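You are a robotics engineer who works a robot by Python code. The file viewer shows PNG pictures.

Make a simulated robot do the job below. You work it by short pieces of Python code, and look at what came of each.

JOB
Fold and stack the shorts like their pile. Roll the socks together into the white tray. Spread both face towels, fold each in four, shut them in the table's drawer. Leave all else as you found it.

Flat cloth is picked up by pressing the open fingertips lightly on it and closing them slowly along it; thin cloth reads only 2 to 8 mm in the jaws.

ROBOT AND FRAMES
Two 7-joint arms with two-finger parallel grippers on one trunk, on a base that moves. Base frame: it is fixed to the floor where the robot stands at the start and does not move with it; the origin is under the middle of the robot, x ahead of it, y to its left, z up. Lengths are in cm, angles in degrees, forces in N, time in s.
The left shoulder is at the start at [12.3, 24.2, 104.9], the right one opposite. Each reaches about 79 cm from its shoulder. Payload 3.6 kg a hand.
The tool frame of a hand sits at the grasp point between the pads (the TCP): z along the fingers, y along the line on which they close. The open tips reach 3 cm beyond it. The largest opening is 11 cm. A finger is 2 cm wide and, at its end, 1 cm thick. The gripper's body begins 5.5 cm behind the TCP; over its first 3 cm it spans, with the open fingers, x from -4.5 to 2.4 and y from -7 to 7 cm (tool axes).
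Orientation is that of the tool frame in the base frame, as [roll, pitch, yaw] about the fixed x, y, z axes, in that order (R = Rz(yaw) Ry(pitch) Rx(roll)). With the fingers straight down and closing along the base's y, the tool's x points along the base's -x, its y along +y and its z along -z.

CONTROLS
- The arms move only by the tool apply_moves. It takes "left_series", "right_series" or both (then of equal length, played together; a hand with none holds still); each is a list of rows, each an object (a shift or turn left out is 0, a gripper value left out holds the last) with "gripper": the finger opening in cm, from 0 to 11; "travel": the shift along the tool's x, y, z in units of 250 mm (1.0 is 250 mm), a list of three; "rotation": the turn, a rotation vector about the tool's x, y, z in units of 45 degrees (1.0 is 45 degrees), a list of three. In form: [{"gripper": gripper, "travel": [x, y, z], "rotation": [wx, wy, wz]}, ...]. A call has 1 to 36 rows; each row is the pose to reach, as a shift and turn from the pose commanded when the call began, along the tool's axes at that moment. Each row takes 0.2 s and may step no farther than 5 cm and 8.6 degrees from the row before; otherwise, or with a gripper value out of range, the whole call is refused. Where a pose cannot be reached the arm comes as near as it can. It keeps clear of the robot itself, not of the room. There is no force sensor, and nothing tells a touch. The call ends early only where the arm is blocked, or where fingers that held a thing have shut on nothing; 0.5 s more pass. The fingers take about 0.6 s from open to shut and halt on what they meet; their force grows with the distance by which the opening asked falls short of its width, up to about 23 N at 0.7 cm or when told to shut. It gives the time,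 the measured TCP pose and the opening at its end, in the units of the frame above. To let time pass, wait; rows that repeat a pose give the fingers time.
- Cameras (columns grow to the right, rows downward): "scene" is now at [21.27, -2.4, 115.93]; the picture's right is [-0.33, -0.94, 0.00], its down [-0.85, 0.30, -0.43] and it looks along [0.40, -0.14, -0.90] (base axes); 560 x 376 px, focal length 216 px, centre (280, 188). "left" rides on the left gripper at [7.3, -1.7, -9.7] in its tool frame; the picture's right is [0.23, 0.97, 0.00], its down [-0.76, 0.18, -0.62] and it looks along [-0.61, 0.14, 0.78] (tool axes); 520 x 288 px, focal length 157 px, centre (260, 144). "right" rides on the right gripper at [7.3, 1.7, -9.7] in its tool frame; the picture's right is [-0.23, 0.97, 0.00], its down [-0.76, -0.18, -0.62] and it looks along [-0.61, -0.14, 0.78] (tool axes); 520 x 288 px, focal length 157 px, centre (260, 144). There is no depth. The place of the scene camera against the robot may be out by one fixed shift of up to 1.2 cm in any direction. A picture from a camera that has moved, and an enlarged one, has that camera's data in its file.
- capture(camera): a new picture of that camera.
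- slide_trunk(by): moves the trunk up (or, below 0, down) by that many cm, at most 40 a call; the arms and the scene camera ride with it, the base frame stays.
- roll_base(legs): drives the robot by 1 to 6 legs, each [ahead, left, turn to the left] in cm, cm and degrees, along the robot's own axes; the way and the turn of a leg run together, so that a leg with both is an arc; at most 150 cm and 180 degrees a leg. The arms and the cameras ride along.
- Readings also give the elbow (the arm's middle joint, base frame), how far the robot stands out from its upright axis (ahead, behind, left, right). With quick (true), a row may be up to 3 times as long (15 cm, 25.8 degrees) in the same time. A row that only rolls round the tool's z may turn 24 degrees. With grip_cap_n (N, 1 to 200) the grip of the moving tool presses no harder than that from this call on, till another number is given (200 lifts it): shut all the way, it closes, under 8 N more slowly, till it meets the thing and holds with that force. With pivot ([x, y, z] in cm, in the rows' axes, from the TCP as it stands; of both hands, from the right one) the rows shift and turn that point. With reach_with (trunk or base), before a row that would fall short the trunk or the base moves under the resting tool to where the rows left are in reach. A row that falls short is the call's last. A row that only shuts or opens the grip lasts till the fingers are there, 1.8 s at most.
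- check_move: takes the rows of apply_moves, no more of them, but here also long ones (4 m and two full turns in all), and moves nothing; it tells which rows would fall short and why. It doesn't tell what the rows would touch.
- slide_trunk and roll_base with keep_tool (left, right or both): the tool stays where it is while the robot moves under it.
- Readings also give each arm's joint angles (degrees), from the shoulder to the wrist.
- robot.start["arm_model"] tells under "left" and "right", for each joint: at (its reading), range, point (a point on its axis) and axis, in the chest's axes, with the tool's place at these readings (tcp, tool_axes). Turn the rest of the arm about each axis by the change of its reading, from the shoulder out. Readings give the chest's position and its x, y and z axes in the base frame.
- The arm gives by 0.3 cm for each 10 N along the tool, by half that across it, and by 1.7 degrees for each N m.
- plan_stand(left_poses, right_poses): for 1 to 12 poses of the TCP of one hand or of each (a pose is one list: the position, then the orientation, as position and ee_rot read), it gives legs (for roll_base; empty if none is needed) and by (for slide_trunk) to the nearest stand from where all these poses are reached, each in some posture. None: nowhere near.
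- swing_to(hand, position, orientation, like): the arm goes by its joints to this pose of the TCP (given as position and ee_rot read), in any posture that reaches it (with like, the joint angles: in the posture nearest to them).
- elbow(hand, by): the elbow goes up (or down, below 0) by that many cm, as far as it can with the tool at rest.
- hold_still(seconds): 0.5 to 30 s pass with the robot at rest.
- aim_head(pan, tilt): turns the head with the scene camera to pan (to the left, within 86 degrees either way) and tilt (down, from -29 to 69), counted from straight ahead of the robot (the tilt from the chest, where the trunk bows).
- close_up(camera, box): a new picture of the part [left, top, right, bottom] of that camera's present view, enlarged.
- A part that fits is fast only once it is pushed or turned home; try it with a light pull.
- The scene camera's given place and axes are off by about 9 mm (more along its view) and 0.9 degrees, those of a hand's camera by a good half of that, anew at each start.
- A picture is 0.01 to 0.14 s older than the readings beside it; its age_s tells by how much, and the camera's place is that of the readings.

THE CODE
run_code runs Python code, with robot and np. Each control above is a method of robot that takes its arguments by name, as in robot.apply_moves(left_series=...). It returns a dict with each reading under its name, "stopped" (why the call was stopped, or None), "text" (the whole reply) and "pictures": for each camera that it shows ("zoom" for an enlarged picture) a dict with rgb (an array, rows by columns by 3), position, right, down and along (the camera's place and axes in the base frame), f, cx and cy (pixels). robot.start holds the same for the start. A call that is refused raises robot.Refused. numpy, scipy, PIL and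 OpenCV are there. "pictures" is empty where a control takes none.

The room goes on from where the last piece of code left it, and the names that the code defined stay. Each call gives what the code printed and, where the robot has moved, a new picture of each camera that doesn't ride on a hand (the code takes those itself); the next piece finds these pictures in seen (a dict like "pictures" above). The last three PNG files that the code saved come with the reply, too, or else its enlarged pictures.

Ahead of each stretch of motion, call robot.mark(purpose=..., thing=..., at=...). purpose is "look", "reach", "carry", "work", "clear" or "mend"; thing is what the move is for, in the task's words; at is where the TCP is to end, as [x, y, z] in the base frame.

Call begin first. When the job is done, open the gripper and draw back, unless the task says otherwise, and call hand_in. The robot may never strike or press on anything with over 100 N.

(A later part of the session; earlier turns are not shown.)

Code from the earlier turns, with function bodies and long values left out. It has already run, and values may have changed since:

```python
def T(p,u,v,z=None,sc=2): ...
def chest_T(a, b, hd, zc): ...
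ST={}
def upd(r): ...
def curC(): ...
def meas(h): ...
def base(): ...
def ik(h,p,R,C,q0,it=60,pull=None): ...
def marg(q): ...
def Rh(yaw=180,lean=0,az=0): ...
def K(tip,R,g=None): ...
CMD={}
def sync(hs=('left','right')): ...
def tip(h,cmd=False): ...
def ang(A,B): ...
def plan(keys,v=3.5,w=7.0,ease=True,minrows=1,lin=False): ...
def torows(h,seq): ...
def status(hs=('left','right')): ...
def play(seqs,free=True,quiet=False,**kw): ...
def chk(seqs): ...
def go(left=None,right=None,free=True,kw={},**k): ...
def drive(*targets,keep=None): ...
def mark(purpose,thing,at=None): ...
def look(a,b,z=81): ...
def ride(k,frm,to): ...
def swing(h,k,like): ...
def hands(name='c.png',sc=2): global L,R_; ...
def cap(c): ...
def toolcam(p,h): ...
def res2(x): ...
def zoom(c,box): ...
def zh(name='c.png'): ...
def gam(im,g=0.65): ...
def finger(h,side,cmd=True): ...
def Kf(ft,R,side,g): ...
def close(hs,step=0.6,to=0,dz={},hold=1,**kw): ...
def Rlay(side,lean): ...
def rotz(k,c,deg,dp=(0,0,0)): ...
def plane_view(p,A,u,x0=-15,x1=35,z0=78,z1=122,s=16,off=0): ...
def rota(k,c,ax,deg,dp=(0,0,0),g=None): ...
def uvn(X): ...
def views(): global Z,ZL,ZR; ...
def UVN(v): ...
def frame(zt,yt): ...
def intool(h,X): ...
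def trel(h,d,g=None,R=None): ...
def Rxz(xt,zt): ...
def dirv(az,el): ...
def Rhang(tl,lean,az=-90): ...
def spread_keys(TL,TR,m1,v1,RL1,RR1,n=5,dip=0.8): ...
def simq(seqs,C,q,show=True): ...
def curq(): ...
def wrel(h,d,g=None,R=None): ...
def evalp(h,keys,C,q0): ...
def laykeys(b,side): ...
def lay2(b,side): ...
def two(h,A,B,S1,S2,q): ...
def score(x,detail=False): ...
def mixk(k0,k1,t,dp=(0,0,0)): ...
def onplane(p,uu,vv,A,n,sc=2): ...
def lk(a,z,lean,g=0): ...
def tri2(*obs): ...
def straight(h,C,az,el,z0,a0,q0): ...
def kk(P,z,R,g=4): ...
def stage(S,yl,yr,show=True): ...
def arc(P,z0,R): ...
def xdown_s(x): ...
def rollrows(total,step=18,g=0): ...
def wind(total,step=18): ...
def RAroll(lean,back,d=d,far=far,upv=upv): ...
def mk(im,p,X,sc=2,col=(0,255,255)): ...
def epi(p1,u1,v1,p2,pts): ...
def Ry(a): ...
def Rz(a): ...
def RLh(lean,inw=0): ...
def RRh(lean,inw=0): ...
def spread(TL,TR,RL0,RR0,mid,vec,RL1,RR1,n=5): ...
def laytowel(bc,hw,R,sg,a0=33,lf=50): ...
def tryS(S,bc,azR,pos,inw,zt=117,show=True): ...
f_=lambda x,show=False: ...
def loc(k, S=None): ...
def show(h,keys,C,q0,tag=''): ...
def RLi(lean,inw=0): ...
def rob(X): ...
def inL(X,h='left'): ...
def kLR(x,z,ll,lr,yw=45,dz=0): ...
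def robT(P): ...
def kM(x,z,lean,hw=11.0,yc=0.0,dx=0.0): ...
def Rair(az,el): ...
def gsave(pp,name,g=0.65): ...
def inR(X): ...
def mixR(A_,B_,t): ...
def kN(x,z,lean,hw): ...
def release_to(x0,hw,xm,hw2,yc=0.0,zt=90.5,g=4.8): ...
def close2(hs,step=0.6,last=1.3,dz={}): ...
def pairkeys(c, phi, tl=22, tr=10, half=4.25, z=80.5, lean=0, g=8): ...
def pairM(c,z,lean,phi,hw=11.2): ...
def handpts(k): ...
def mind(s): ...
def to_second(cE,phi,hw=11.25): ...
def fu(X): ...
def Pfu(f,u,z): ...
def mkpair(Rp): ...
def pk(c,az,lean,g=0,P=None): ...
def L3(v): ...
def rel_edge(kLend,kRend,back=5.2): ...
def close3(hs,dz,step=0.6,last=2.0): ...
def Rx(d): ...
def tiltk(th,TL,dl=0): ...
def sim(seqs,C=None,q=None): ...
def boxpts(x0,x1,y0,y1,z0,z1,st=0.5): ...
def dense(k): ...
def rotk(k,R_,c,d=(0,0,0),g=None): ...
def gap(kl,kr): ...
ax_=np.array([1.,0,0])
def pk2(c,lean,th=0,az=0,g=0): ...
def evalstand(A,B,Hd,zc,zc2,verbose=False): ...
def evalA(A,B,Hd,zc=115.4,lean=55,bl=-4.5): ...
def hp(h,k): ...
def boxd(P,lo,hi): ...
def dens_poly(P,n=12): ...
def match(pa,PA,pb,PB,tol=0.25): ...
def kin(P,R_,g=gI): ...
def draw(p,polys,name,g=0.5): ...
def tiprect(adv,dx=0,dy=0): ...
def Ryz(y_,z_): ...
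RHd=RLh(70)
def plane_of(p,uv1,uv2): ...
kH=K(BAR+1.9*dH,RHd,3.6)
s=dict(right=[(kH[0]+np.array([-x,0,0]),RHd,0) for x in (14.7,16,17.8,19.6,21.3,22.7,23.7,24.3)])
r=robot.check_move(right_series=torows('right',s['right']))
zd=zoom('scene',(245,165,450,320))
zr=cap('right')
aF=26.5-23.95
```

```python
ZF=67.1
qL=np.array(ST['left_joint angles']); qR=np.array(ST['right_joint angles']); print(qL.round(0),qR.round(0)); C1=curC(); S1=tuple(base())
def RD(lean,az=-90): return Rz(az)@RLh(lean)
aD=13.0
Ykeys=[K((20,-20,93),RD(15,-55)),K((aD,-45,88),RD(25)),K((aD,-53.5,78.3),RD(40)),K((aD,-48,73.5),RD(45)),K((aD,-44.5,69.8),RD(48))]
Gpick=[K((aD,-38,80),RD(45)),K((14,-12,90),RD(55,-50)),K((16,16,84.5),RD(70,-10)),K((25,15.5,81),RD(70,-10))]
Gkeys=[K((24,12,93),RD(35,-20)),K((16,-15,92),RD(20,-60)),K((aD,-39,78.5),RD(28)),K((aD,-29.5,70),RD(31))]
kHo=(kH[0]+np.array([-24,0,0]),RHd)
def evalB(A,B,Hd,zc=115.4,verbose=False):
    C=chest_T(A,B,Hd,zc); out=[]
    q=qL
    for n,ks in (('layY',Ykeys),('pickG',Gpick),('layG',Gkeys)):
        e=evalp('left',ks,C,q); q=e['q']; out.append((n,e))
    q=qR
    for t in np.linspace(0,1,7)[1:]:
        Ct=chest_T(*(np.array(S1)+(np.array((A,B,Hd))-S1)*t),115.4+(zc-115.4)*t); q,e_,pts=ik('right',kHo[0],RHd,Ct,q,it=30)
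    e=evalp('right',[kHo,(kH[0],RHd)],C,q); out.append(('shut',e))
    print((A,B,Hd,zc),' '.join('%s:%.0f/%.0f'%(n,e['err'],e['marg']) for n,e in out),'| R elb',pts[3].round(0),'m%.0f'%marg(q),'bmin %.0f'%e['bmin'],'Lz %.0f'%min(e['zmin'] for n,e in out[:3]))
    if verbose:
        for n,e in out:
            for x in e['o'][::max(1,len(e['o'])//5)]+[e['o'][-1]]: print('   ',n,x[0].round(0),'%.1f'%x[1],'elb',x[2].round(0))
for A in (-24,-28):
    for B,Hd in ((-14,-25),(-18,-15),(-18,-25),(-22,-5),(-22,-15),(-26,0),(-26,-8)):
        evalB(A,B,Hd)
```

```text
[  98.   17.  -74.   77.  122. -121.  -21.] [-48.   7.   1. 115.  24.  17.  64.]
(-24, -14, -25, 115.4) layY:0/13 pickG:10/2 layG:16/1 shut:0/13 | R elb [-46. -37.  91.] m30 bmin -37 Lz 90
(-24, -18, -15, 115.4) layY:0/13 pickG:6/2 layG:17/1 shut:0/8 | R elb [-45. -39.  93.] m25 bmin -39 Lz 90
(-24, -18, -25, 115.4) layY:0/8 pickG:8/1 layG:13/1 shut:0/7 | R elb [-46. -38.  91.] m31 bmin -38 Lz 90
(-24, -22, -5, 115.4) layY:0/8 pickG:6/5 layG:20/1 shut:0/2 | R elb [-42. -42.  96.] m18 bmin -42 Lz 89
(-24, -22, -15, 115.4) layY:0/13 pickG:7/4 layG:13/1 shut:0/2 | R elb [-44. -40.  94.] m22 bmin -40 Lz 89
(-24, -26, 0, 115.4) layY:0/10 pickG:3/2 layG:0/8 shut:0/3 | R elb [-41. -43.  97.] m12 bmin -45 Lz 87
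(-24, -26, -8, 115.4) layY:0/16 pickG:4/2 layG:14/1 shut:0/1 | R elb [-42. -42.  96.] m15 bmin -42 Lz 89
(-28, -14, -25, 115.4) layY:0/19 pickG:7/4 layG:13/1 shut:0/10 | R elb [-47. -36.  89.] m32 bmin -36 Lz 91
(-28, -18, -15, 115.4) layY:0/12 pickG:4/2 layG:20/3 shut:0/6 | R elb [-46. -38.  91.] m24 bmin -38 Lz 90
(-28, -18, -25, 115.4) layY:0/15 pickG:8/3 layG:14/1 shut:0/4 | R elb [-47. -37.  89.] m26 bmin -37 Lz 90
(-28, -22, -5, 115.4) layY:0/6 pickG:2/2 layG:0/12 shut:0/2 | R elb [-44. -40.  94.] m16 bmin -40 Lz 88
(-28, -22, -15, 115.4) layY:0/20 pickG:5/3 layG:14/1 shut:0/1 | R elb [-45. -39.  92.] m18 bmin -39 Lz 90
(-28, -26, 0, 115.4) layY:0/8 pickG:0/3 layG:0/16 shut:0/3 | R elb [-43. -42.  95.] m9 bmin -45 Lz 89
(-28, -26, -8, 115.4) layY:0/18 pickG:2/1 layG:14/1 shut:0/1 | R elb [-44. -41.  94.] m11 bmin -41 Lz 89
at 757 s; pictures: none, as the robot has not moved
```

```python
Gpick=[K((aD,-38,82),RD(42)),K((22,-12,92),RD(40,-52)),K((20.5,15.5,85.5),RD(55,-12)),K((25.6,15.5,81),RD(55,-10))]
Gkeys=[K((26,12,93),RD(30,-20)),K((20,-15,92),RD(20,-60)),K((aD,-39,78.5),RD(28)),K((aD,-29.5,70),RD(31))]
for A,B,Hd in ((-26,-18,-12),(-28,-20,-10),(-28,-17,-16),(-30,-20,-14),(-27,-23,-4),(-30,-24,-8),(-31,-18,-20)):
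    evalB(A,B,Hd)
evalB(-28,-20,-10,115.4,True)
```

```text
(-26, -18, -12, 115.4) layY:0/8 pickG:1/2 layG:0/9 shut:0/7 | R elb [-45. -39.  93.] m25 bmin -39 Lz 88
(-28, -20, -10, 115.4) layY:0/9 pickG:0/5 layG:0/16 shut:0/3 | R elb [-45. -39.  93.] m20 bmin -39 Lz 89
(-28, -17, -16, 115.4) layY:0/11 pickG:0/1 layG:17/2 shut:0/7 | R elb [-46. -38.  91.] m25 bmin -38 Lz 90
(-30, -20, -14, 115.4) layY:0/14 pickG:0/7 layG:0/17 shut:0/2 | R elb [-46. -38.  91.] m19 bmin -38 Lz 88
(-27, -23, -4, 115.4) layY:0/7 pickG:0/9 layG:0/19 shut:0/2 | R elb [-43. -41.  95.] m15 bmin -41 Lz 90
(-30, -24, -8, 115.4) layY:0/13 pickG:0/13 layG:0/22 shut:0/2 | R elb [-45. -40.  93.] m12 bmin -40 Lz 90
(-31, -18, -20, 115.4) layY:0/18 pickG:0/4 layG:14/2 shut:0/3 | R elb [-47. -36.  89.] m22 bmin -36 Lz 90
(-28, -20, -10, 115.4) layY:0/9 pickG:0/5 layG:0/16 shut:0/3 | R elb [-45. -39.  93.] m20 bmin -39 Lz 89
    layY [  95.   22.  -73.   89.  119. -118.  -20.] 0.0 elb [ 15.   6. 113.]
    layY [  83.   34.  -71.  116.  109. -111.  -21.] 0.0 elb [ 13.  13. 108.]
    layY [  78.   18.  -72.  107.  100. -107.  -33.] 0.0 elb [ 14.   4. 104.]
    layY [  73.    1.  -71.   92.   91. -101.  -52.] 0.0 elb [ 12.  -5. 102.]
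    layY [ 64.  -9. -71.  76.  75. -82. -73.] 0.0 elb [ 8. -9. 98.]
    layY [ 54.  -8. -71.  68.  66. -59. -91.] 0.0 elb [ 5. -8. 94.]
    layY [  45.    4.  -71.   73.   67.  -45. -107.] 0.0 elb [ 3. -2. 90.]
    layY [  45.    4.  -71.   73.   67.  -45. -107.] 0.0 elb [ 3. -2. 90.]
    pickG [ 47.   8. -70.  82.  66. -53. -98.] 0.0 elb [ 4.  0. 91.]
    pickG [ 54.  22. -66. 109.  72. -74. -72.] 0.0 elb [ 7.  8. 94.]
    pickG [ 54.  43. -58. 127.  74. -78. -54.] 0.0 elb [ 5. 18. 98.]
    pickG [ 46.  68. -47. 136.  71. -69. -44.] 0.0 elb [ -1.  28. 105.]
    pickG [ 23.  99. -52. 137.   6. -35.   7.] 0.0 elb [ -9.  33. 118.]
    pickG [ 29.  90. -66. 119. -15. -35.  30.] 0.0 elb [ -8.  33. 113.]
    pickG [ 29.  90. -66. 119. -15. -35.  30.] 0.0 elb [ -8.  33. 113.]
    layG [ 32.  94. -60. 123.  14. -32.   3.] 0.0 elb [ -9.  33. 115.]
    layG [ 36.  84. -28. 125.  94. -77. -44.] 0.0 elb [ -6.  32. 112.]
    layG [  56.   54.  -42.  128.  102. -110.  -35.] 0.0 elb [  4.  23. 103.]
    layG [  58.   30.  -54.  119.   95. -115.  -40.] 0.0 elb [ 8. 12. 97.]
    layG [  50.    9.  -59.  100.   76. -102.  -66.] 0.0 elb [ 5.  1. 92.]
    layG [ 39.  16. -58.  98.  68. -84. -87.] 0.0 elb [ 1.  6. 89.]
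    layG [ 36.  20. -58.  98.  67. -79. -93.] 0.0 elb [ 0.  8. 89.]
    shut [-39.  -3. -14. 113.  18.   6.  56.] 0.0 elb [-45. -39.  93.]
    shut [-33.  -7. -13. 112.  19.   0.  57.] 0.0 elb [-42. -38.  91.]
    shut [-27. -10. -11. 109.  19.  -5.  57.] 0.0 elb [-39. -36.  89.]
    shut [-20. -13.  -9. 105.  19.  -9.  58.] 0.0 elb [-35. -36.  88.]
    shut [-13. -16.  -7. 101.  19. -12.  58.] 0.0 elb [-32. -35.  87.]
    shut [ -6. -18.  -5.  95.  18. -14.  58.] 0.0 elb [-28. -34.  86.]
    shut [  1. -20.  -2.  89.  17. -15.  58.] 0.0 elb [-24. -34.  86.]
    shut [  1. -20.  -2.  89.  17. -15.  58.] 0.0 elb [-24. -34.  86.]
at 757 s; pictures: none, as the robot has not moved
```

```python
Gpick=[K((aD,-38,82),RD(42)),K((24,-12,92),RD(38,-55)),K((21.3,16.6,86),RD(50,-16)),K((25.8,15.5,81),RD(50,-13))]
Gkeys=[K((28,12,92),RD(30,-22)),K((22,-15,92),RD(20,-60)),K((aD,-39,78.5),RD(28)),K((aD,-29.5,70),RD(31))]
for A,B,Hd in ((-28,-13,-18),(-30,-13,-20),(-30,-15,-16),(-32,-15,-20),(-30,-11,-24),(-32,-13,-25),(-28,-16,-12),(-30,-17,-14)):
    w=Rz(-Hd)@(np.array([-20-A,-37-B,0])); print(w.round(0),end=' '); evalB(A,B,Hd)
```

```text
[ 15. -20.   0.] (-28, -13, -18, 115.4) layY:0/5 pickG:0/2 layG:0/13 shut:0/14 | R elb [-46. -37.  90.] m30 bmin -37 Lz 89
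[ 18. -19.   0.] (-30, -13, -20, 115.4) layY:0/8 pickG:0/4 layG:0/16 shut:0/12 | R elb [-47. -36.  89.] m30 bmin -36 Lz 89
[ 16. -18.   0.] (-30, -15, -16, 115.4) layY:0/6 pickG:0/7 layG:0/20 shut:0/10 | R elb [-47. -37.  90.] m26 bmin -37 Lz 90
[ 19. -17.   0.] (-32, -15, -20, 115.4) layY:0/11 pickG:0/9 layG:0/21 shut:0/8 | R elb [-47. -36.  88.] m25 bmin -36 Lz 90
[ 20. -20.   0.] (-30, -11, -24, 115.4) layY:0/10 pickG:0/1 layG:0/13 shut:0/14 | R elb [-47. -35.  88.] m33 bmin -35 Lz 88
[ 21. -17.   0.] (-32, -13, -25, 115.4) layY:0/15 pickG:0/6 layG:0/17 shut:0/9 | R elb [-48. -35.  87.] m29 bmin -35 Lz 89
[ 12. -19.   0.] (-28, -16, -12, 115.4) layY:0/3 pickG:0/6 layG:0/19 shut:0/9 | R elb [-46. -38.  92.] m26 bmin -38 Lz 90
[ 15. -17.   0.] (-30, -17, -14, 115.4) layY:0/7 pickG:0/10 layG:0/21 shut:0/7 | R elb [-46. -37.  90.] m23 bmin -37 Lz 91
at 757 s; pictures: none, as the robot has not moved
```

```python
mark('carry','yellow face towel',(24.9,-29.3,103))
pR0=meas('right')[0].copy()
drive((-32,-15,-20),keep='right')
status(); print('right moved',(meas('right')[0]-pR0).round(2))
S2=tuple(base()); H=S2[2]; RH=Rz(H)
upd(robot.aim_head(pan=0,tilt=46)); sync()
ps=cap('scene'); gsave(ps,'z1.png',0.55)
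pl=cap('left'); gsave(pl,'z3.png',0.6)
```

```text
base [-32.36 -15.26 -20.4 ] None [63.0, 32.0, 38.0, 30.0]
  left tip [ 24.77 -29.69 100.02] d [0. 0. 0.] dR0.0 w 1.12 elb [ 15.  -0. 115.] q [98, 17, -74, 77, 122, -121, -21]
  right tip [  0.46 -37.09  70.61] d [0. 0. 0.] dR0.0 w 1.19 elb [-48. -36.  88.] q [-25, 2, -16, 110, 24, -8, 61]
right moved [-0.21 -0.03 -0.01]
at 762 s; pictures: scene, z1.png, z3.png
```

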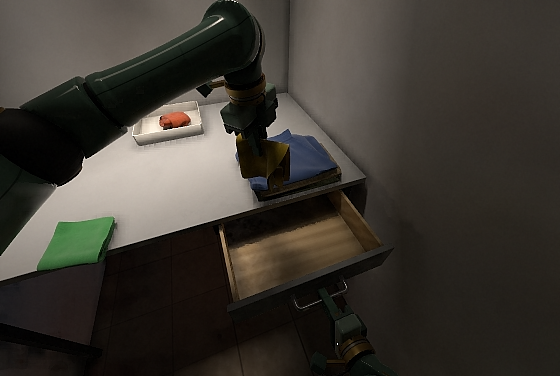

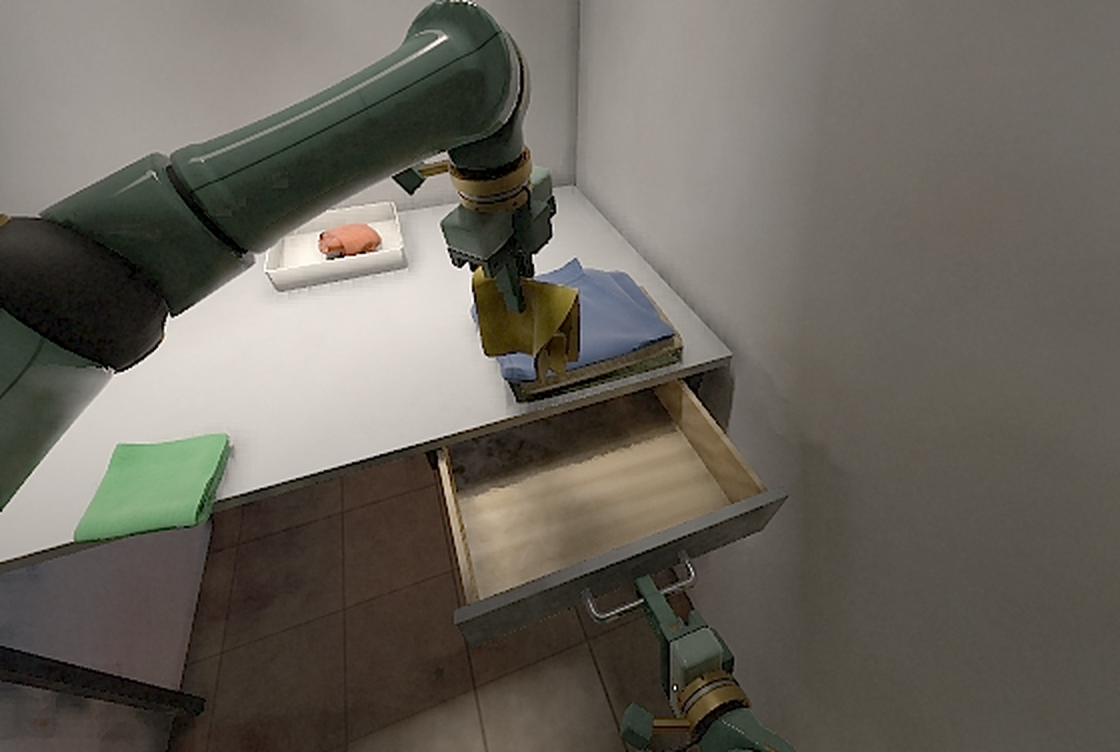

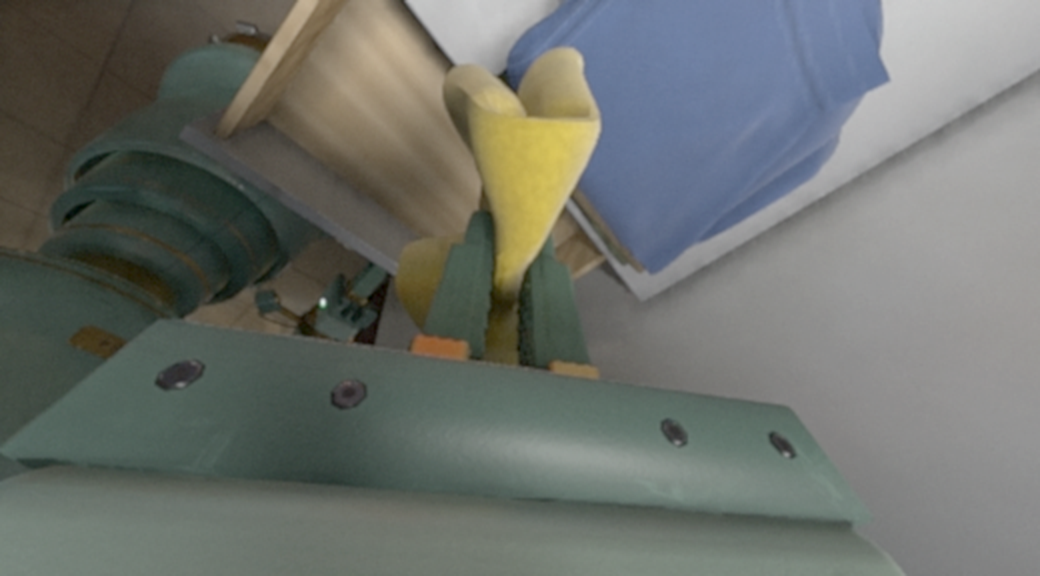

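```python
aD=13.8
ks=[K((16.5,-42,93),RD(20,-76),0),K((aD,-49,85),RD(30),0),K((aD,-50.5,80),RD(38),0)]
s=plan(dict(left=ks),v=[3,2.6,1.6],w=7); sim(s)
OBS=dict(table=((25.5,-66,78.2),(95,60,80.2)),pile=((28,-59,80),(57,-26,87.5)),front=((2.3,-60,66.5),(4.5,-14.5,77.3)),wallL=((4.4,-17.2,66.5),(40,-15.8,75.9)),wallR=((4.4,-58.5,66.5),(40,-57,75.9)),floor=((4.4,-58,66),(40,-16,67.1)))
def clear(h,seq): 
    return {n:round(min(boxd(hp(h,(k[0],k[1],max(1.0,k[2]))),*b_) for k in seq),1) for n,b_ in OBS.items()}
print(clear('left',s['left']))
r=robot.check_move(left_series=torows('left',s['left'])); print(r['text'][:300])
if 'every row is in reach' in r['text']:
    mark('carry','yellow face towel',ks[-1][0]); play(s)
    z1=zoom('scene',(240,165,400,290)); gsave(z1,'z1.png',0.5)
    pl=cap('left'); gsave(pl,'z3.png',0.6)
```

```text
left max elbow b -1 min -10, minz 98 maxerr 0.0 minmarg 19
{'table': np.float64(6.4), 'pile': np.float64(4.4), 'front': np.float64(7.0), 'wallL': np.float64(21.9), 'wallR': np.float64(7.3), 'floor': np.float64(11.7)}
every row is in reach
rows 15 t 765.8
  left tip [ 13.86 -50.53  79.98] d [ 0.06 -0.05 -0.  ] dR0.5 w 1.12 elb [ 7. -9. 98.] q [65, -4, -68, 64, 73, -65, -85]
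at 766 s; pictures: scene, z1.png, z3.png
```

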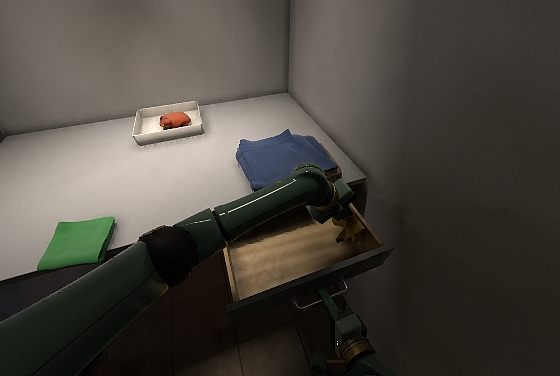

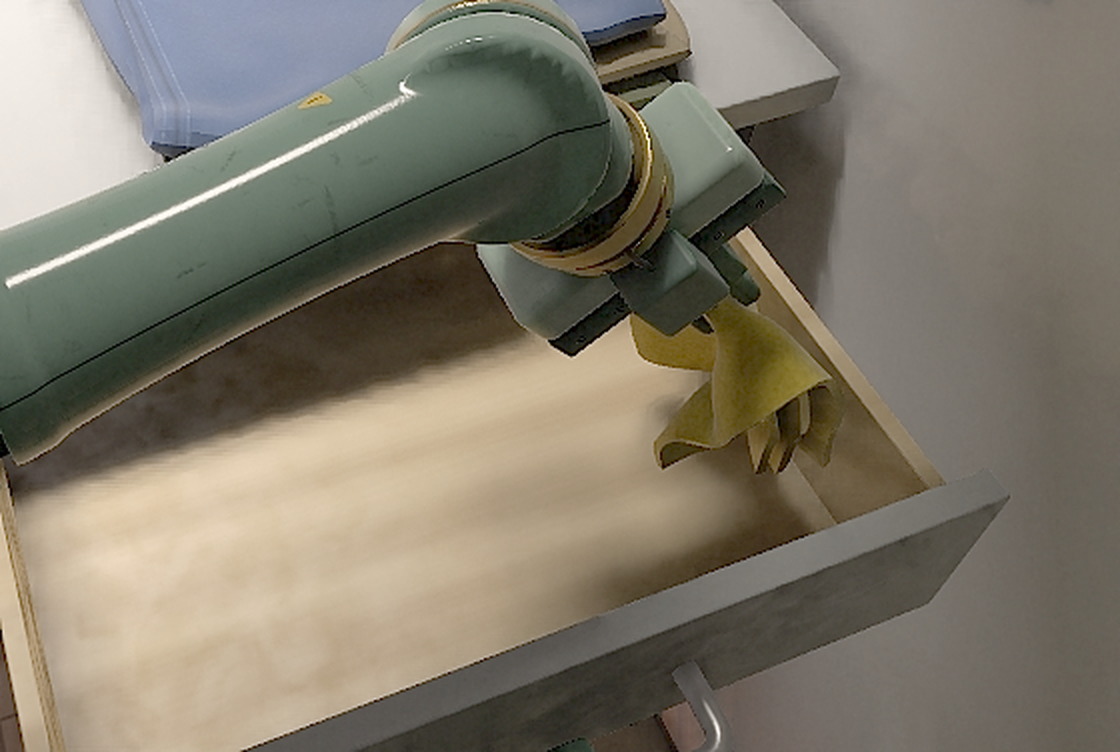

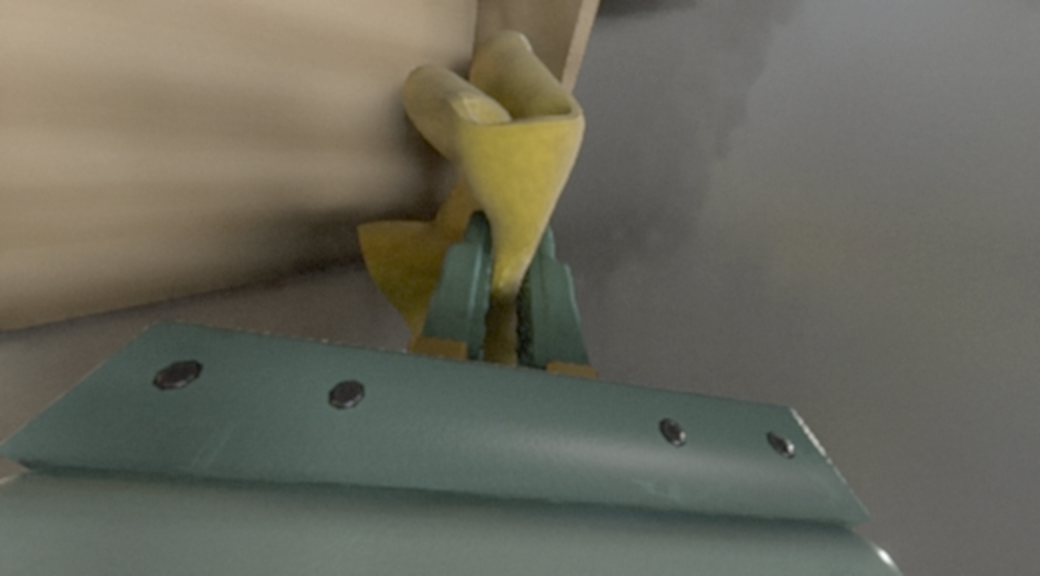

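```python
A=tri2((z1,662,468),(pl,360,229)); print('outer near',A[0].round(1),A[1])
A=tri2((z1,640,358),(pl,420,68)); print('near crease end',A[0].round(1),A[1])
for nm,uv in (('inner near',(758,473)),('inner far',(777,473)),('outer far',(824,466))): print(nm,onplane(z1,uv[0],uv[1],(7.8,0,0),ax_).round(1))
O1,n1=plane_of(z1,(800,470),(835,524)); O2,n2=plane_of(pl,(476,5),(472,60))
print('right wall/floor line',np.linalg.solve(np.array([n1,n2,[1,0,0]]),[n1@O1,n2@O2,19]).round(1))
print('via left cam at b=-57.2',onplane(pl,474,30,(0,-57.2,0),np.array([0,1.,0])).round(1),'front/floor line at a=4.3',[onplane(pl,u,v,(4.3,0,0),ax_).round(1) for u,v in ((5,329),(250,273))])
print('wall top inner',onplane(pl,572,40,(0,-57.2,0),np.array([0,1.,0])).round(1))
```

```text
outer near [ 10.8 -46.9  73.4] [0.45 0.45]
near crease end [ 18.  -50.6  71.1] [0.09 0.09]
inner near [  7.8 -50.   76.4]
inner far [  7.8 -51.2  75.7]
outer far [  7.8 -54.1  74.6]
right wall/floor line [ 19.  -76.6  32.9]
via left cam at b=-57.2 [ 19.9 -57.2  64.7] front/floor line at a=4.3 [array([  4.3, -31.9,  67.2]), array([  4.3, -41.2,  66.2])]
wall top inner [ 20.8 -57.2  74.1]
at 766 s; pictures: none, as the robot has not moved
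```

```python
print('scene: R wall top inner',[T(z1,u,v,75.7).round(1) for u,v in ((740,245),(930,487))],'floor line',[T(z1,u,v,67.1).round(1) for u,v in ((800,470),(835,524))],'L wall inner',[T(z1,u,v,75.7).round(1) for u,v in ((12,500),(65,745))])
print('table corner',T(z1,838,76,80.2).round(1),'front panel inner top',[T(z1,u,v,77).round(1) for u,v in ((250,748),(985,470))])
print('left cam: wall top inner',[T(pl,u,v,75.7).round(1) for u,v in ((582,3),(562,85))],'floor line',[T(pl,u,v,67.1).round(1) for u,v in ((476,5),(472,60))],'front floor',[T(pl,u,v,67.1).round(1) for u,v in ((5,329),(250,273))])
z1b=zoom('scene',(322,208,378,252)); gsave(z1b,'z1.png',0.45)
z3b=zoom('left',(150,0,320,180)); gsave(z3b,'z3.png',0.55)
```

```text
scene: R wall top inner [array([ 20.1, -57. ,  75.7]), array([  4.8, -57.3,  75.7])] floor line [array([ 11. , -57.2,  67.1]), array([  7.7, -57.1,  67.1])] L wall inner [array([ 18.4, -17.7,  75.7]), array([  7.1, -17.7,  75.7])]
table corner [ 25.8 -65.7  80.2] front panel inner top [array([  4. , -24.5,  77. ]), array([  4.2, -59.3,  77. ])]
left cam: wall top inner [array([ 22. , -55.6,  75.7]), array([ 19. , -55.7,  75.7])] floor line [array([ 21.1, -55.7,  67.1]), array([ 18.4, -55.8,  67.1])] front floor [array([  4.2, -31.8,  67.1]), array([  5. , -41.2,  67.1])]
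at 767 s; pictures: z1.png, z3.png
```

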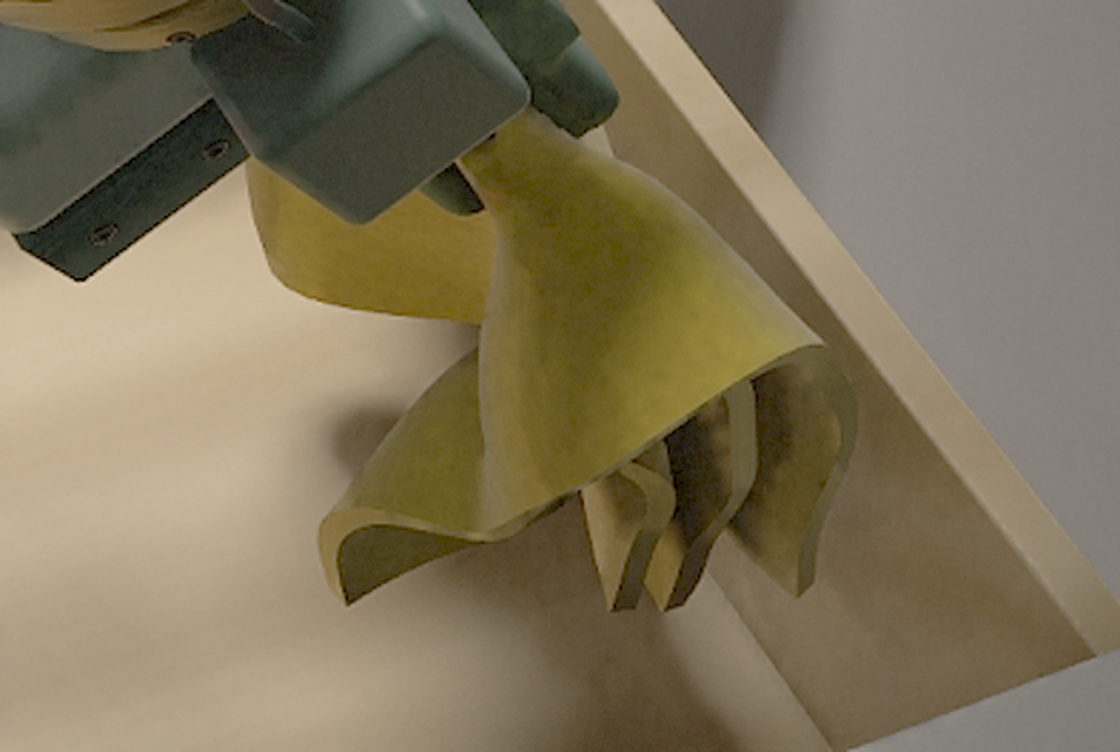

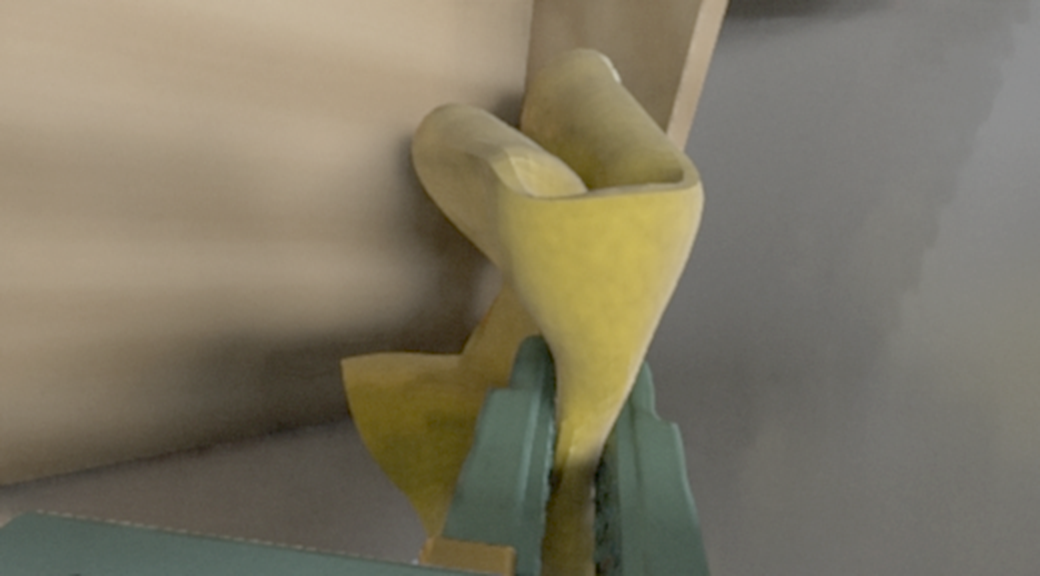

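```python
OBS['wallL']=((4.4,-17.7,66.5),(40,-15.8,75.9)); OBS['wallR']=((4.4,-58.5,66.5),(40,-55.8,75.9))
pathY=[(-50.2,77.2,42),(-46.5,75.2,45),(-42,73.2,47),(-38,71.7,44),(-34.5,70.7,39),(-31.8,70.0,34)]
ks=[K((aD+0.5,b_,z_),RD(l_),0) for b_,z_,l_ in pathY]
s=plan(dict(left=ks),v=[1.6,2.2,2.3,2.2,1.9,1.4],w=6); sim(s); print(clear('left',s['left']))
print([(x[0]+3*x[1][:,2]).round(1).tolist() for x in s['left']])
r=robot.check_move(left_series=torows('left',s['left'])); print(r['text'][:300])
```

```text
left max elbow b 8 min -9, minz 92 maxerr 0.0 minmarg 19
{'table': np.float64(1.4), 'pile': np.float64(3.9), 'front': np.float64(5.3), 'wallL': np.float64(1.4), 'wallR': np.float64(4.9), 'floor': np.float64(1.8)}
[[14.0, -50.5, 79.4], [14.2, -50.4, 78.2], [14.3, -50.1, 77.0], [14.3, -48.5, 76.0], [14.3, -46.4, 75.2], [14.3, -44.5, 74.3], [14.3, -42.6, 73.4], [14.3, -40.6, 72.6], [14.3, -38.6, 71.9], [14.3, -36.7, 71.3], [14.3, -34.9, 70.8], [14.3, -33.4, 70.4], [14.3, -32.3, 70.1], [14.3, -31.8, 70.0]]
every row is in reach
at 767 s; pictures: scene
```

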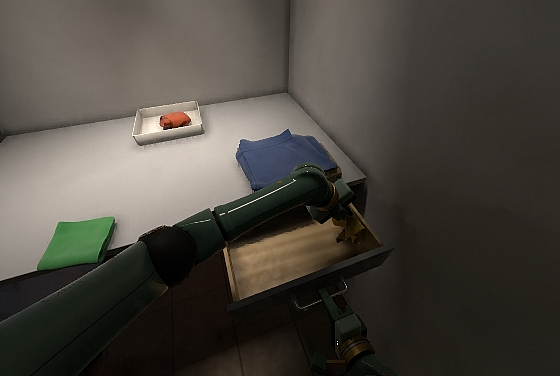

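```python
ks=[K((13.7,b_,z_),RD(l_),0) for b_,z_,l_ in pathY]
s=plan(dict(left=ks),v=[1.6,2.2,2.3,2.2,1.9,1.4],w=6)
mark('carry','yellow face towel',ks[-1][0]); play(s,free=False)
z1=zoom('scene',(265,205,365,285)); gsave(z1,'z1.png',0.5)
z3=zoom('left',(130,0,390,200)); gsave(z3,'z3.png',0.6)
```

```text
rows 14 t 769.7
  left tip [ 13.62 -31.81  69.9 ] d [-0.06  0.01 -0.12] dR0.7 w 1.12 elb [ 6.  8. 93.] q [50, 26, -70, 90, 70, -59, -89]
at 770 s; pictures: scene, z1.png, z3.png
```

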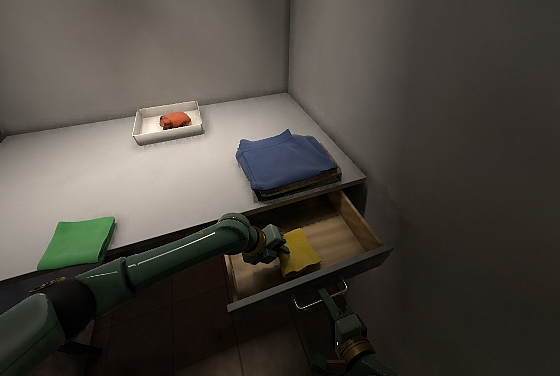

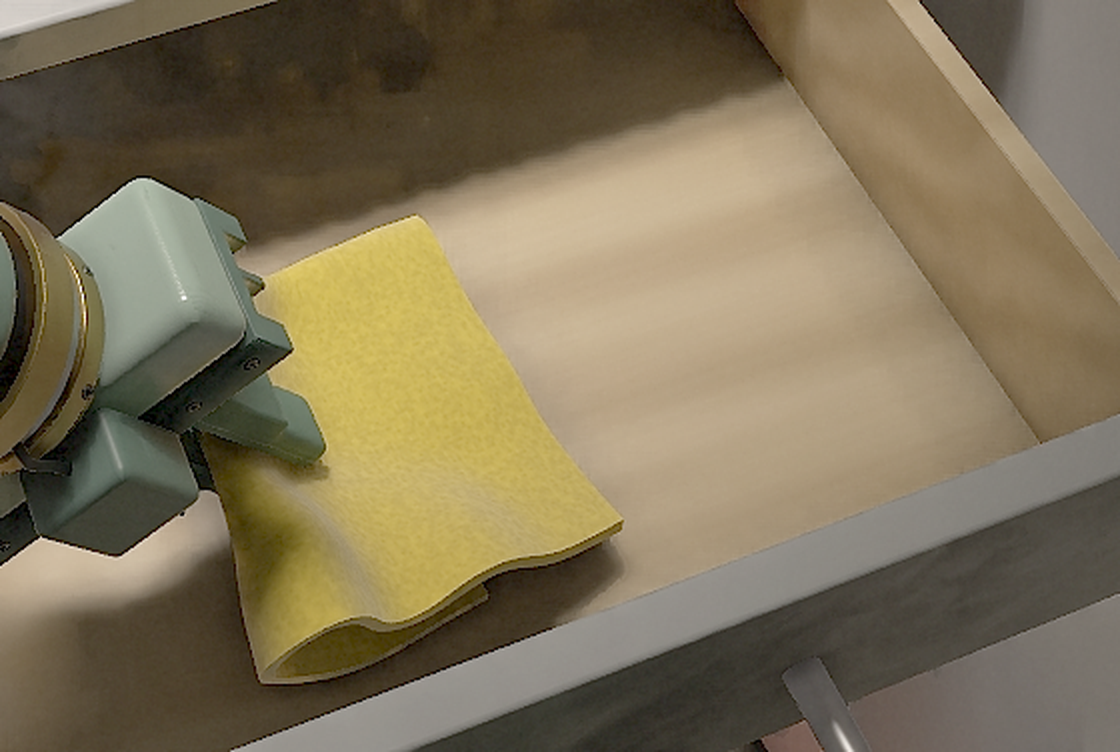

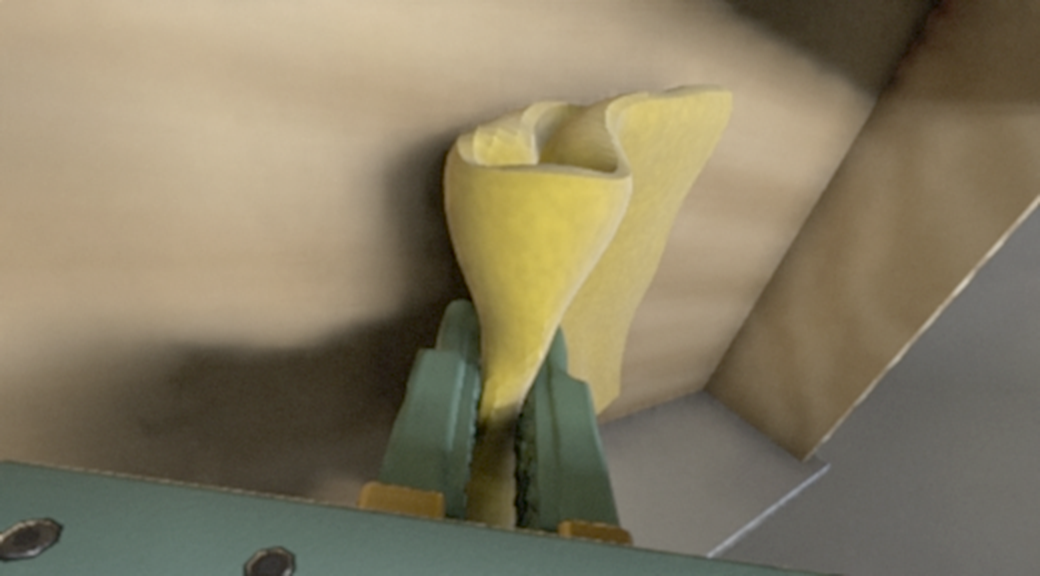

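```python
for nm,uv,z in (('top corner',(622,525),69.2),('bottom corner',(487,597),67.4),('far crease end',(418,217),69.0)):
    print(nm,[T(z1,uv[0],uv[1],zz).round(1).tolist() for zz in (z-1,z,z+1)])
print('far crease end tri',tri2((z1,418,217),(z3,728,92)))
print('near crease end',[T(z3,560,101,zz).round(1).tolist() for zz in (67.5,68.5,69.5)])
print('apex',[onplane(z1,265,683,(a_,0,0),ax_).round(1).tolist() for a_ in (6,6.7,7.5)])
z1b=zoom('scene',(276,245,326,285)); gsave(z1b,'z1.png',0.4)
z3b=zoom('left',(215,15,335,85)); gsave(z3b,'z3.png',1.0)
```

```text
top corner [[9.4, -42.4, 68.2], [9.0, -42.1, 69.2], [8.6, -41.8, 70.2]]
bottom corner [[9.4, -37.9, 66.4], [9.0, -37.6, 67.4], [8.6, -37.4, 68.4]]
far crease end [[22.3, -41.0, 68.0], [21.7, -40.7, 69.0], [21.1, -40.3, 70.0]]
far crease end tri (array([ 21.23, -40.44,  68.45]), array([0.74, 0.74]))
near crease end [[19.4, -33.8, 67.5], [19.5, -33.0, 68.5], [19.5, -32.2, 69.5]]
apex [[6.0, -29.1, 75.2], [6.7, -29.3, 73.3], [7.5, -29.6, 71.1]]
at 770 s; pictures: z1.png, z3.png
```

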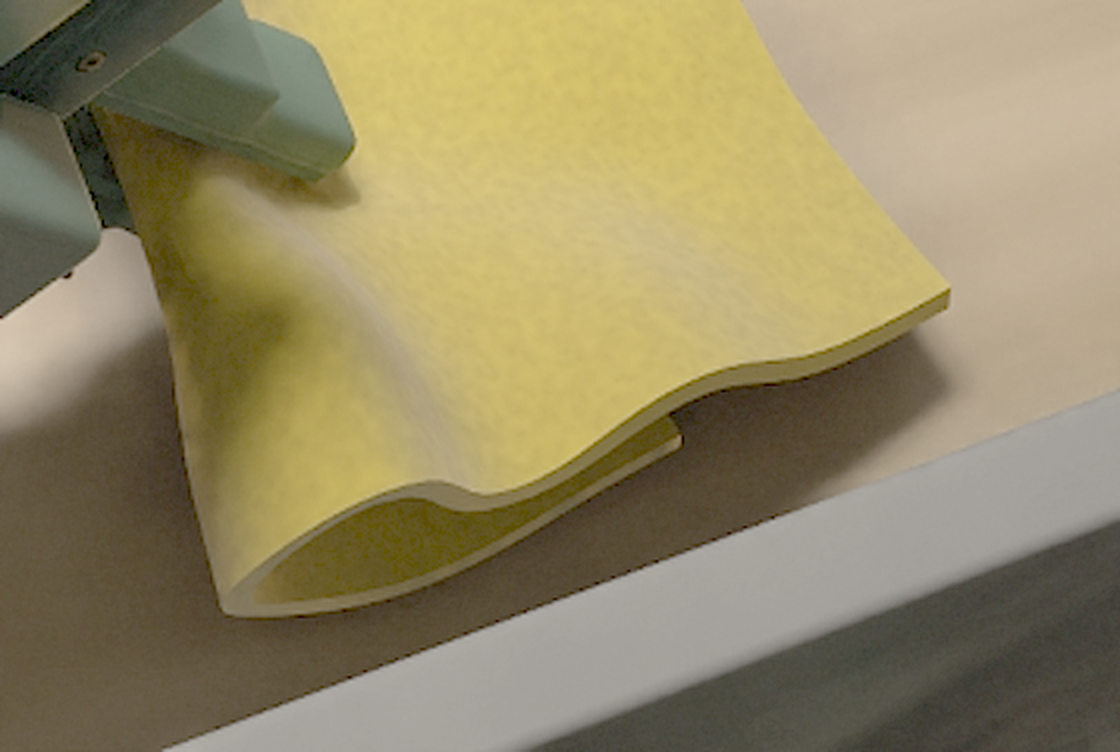

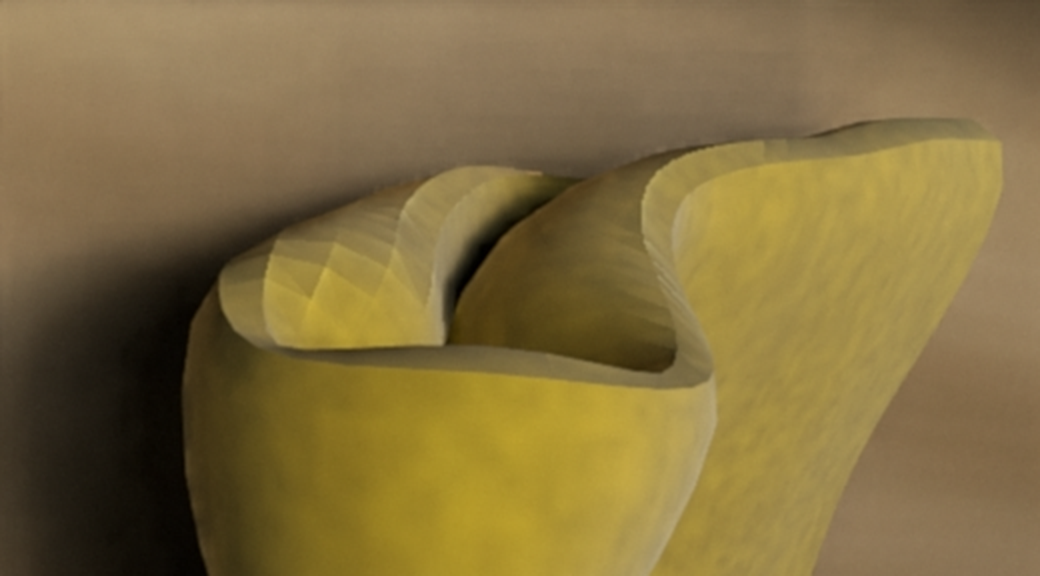

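```python
T0=tip('left',True); R0_=CMD['left'][1].copy()
s=dict(left=[K(T0,R0_,2.2),K(T0+[0,0.4,0.1],RD(32),3.4)])
sv_=dict(CMD); 
ks=[K(T0+[0,2.2,0.3],RD(26),4.6),K(T0+[0,4.2,2.6],RD(24),5),K(T0+[0,5,7.5],RD(24),5),K(T0+[0.5,6.5,12],RD(26,-86),5)]
s2=plan(dict(left=ks),v=[1.1,1.5,2.2,2.2],w=5)
s['left']+=[(x[0],x[1],max(3.6,x[2])) for x in s2['left'][1:]]
print(clear('left',s['left'])); sim(s)
print([(x[0]+3*x[1][:,2]).round(1).tolist()+[round(x[2],1)] for x in s['left']])
r=robot.check_move(left_series=torows('left',s['left'])); print(r['text'][:300])
```

```text
{'table': np.float64(2.0), 'pile': np.float64(4.5), 'front': np.float64(4.7), 'wallL': np.float64(0.8), 'wallR': np.float64(21.7), 'floor': np.float64(1.3)}
   left max elbow b 13 min 8, minz 93 maxerr 0.0 minmarg 31
[[13.7, -31.8, 70.0, 2.2], [13.7, -31.4, 70.1, 3.4], [13.7, -30.3, 70.1, 3.6], [13.7, -29.2, 70.6, np.float64(4.7)], [13.7, -28.1, 71.7, np.float64(4.9)], [13.7, -27.4, 73.2, np.float64(5.0)], [13.7, -27.1, 75.3, np.float64(5.0)], [13.7, -26.8, 77.5, np.float64(5.0)], [13.9, -26.2, 79.6, np.float64(5.0)], [14.1, -25.6, 81.2, np.float64(5.0)], [14.2, -25.3, 82.0, np.float64(5.0)]]
every row is in reach
at 770 s; pictures: scene
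```

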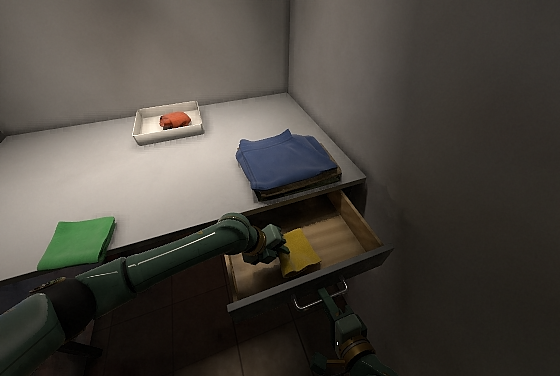

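```python
mark('clear','yellow face towel',ks[-1][0]); play(s)
z1=zoom('scene',(255,210,345,285)); gsave(z1,'z1.png',0.5)
z3=zoom('left',(130,0,390,200)); gsave(z3,'z3.png',0.8)
```

```text
rows 11 t 777.2
  left tip [ 14.02 -25.24  81.8 ] d [-0.18  0.08 -0.21] dR0.5 w 5.0 elb [10. 13. 99.] q [61, 38, -68, 113, 84, -84, -63]
at 777 s; pictures: scene, z1.png, z3.png
```

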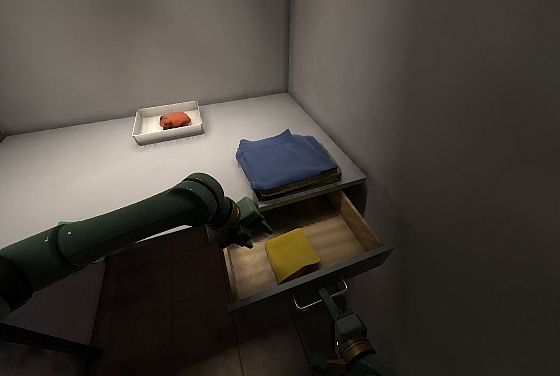

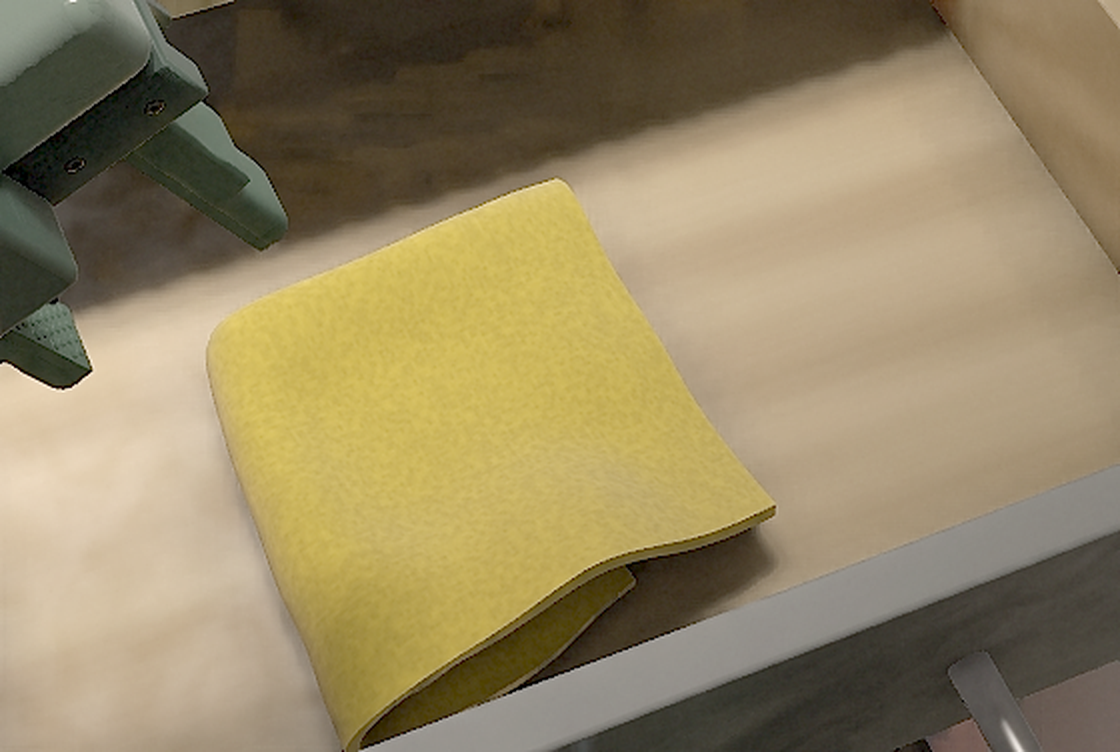

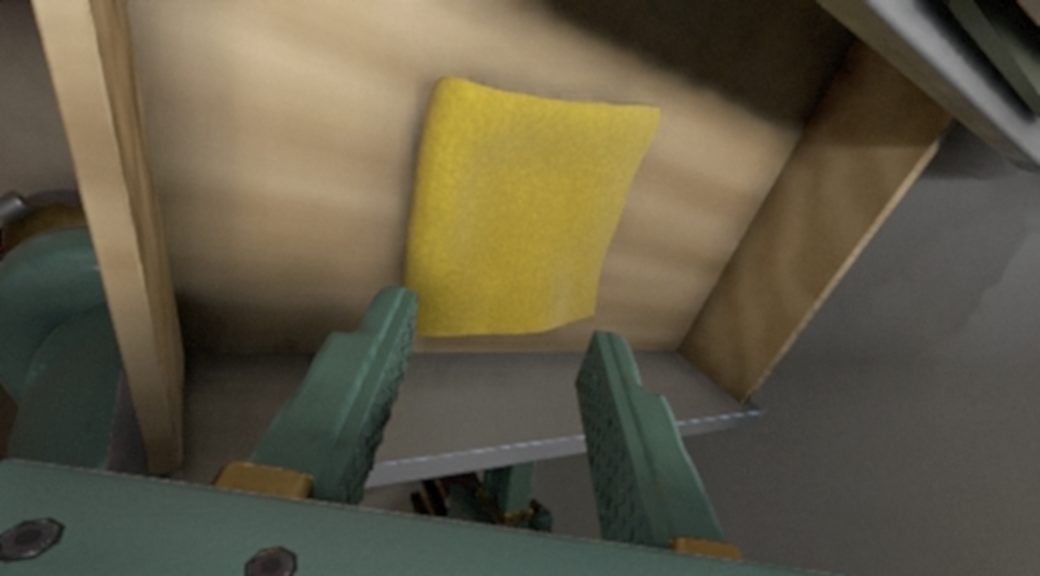

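```python
for nm,a_,b_ in (('top corner',(775,508),(594,316)),('far crease end',(563,182),(658,108)),('O',(215,335),(447,80)),('apex open side',(345,748),(422,335))):
    A=tri2((z1,)+a_,(z3,)+b_); print(nm,A[0].round(1),A[1],[T(z1,a_[0],a_[1],zz).round(1).tolist() for zz in (68.5,70)])
print('bottom corner',T(z1,635,583,67.4).round(1),'bottom edge pt',T(z1,515,690,67.4).round(1))
z1b=zoom('scene',(278,252,326,286)); gsave(z1b,'z1.png',0.35)
z3b=zoom('left',(205,15,335,135)); gsave(z3b,'z3.png',0.8)
```

```text
top corner [  8.6 -41.4  69.1] [0.79 0.79] [[9.3, -42.3, 68.5], [8.8, -41.8, 70.0]]
far crease end [ 21.4 -40.5  68.1] [0.8 0.8] [[21.9, -41.0, 68.5], [21.0, -40.5, 70.0]]
O [ 19.4 -27.6  69.7] [0.78 0.78] [[20.4, -28.4, 68.5], [19.6, -28.2, 70.0]]
apex open side [  6.8 -27.9  69.5] [0.06 0.06] [[7.1, -28.1, 68.5], [6.6, -27.9, 70.0]]
bottom corner [  9.1 -37.8  67.4] bottom edge pt [  7.4 -33.3  67.4]
at 777 s; pictures: z1.png, z3.png
```

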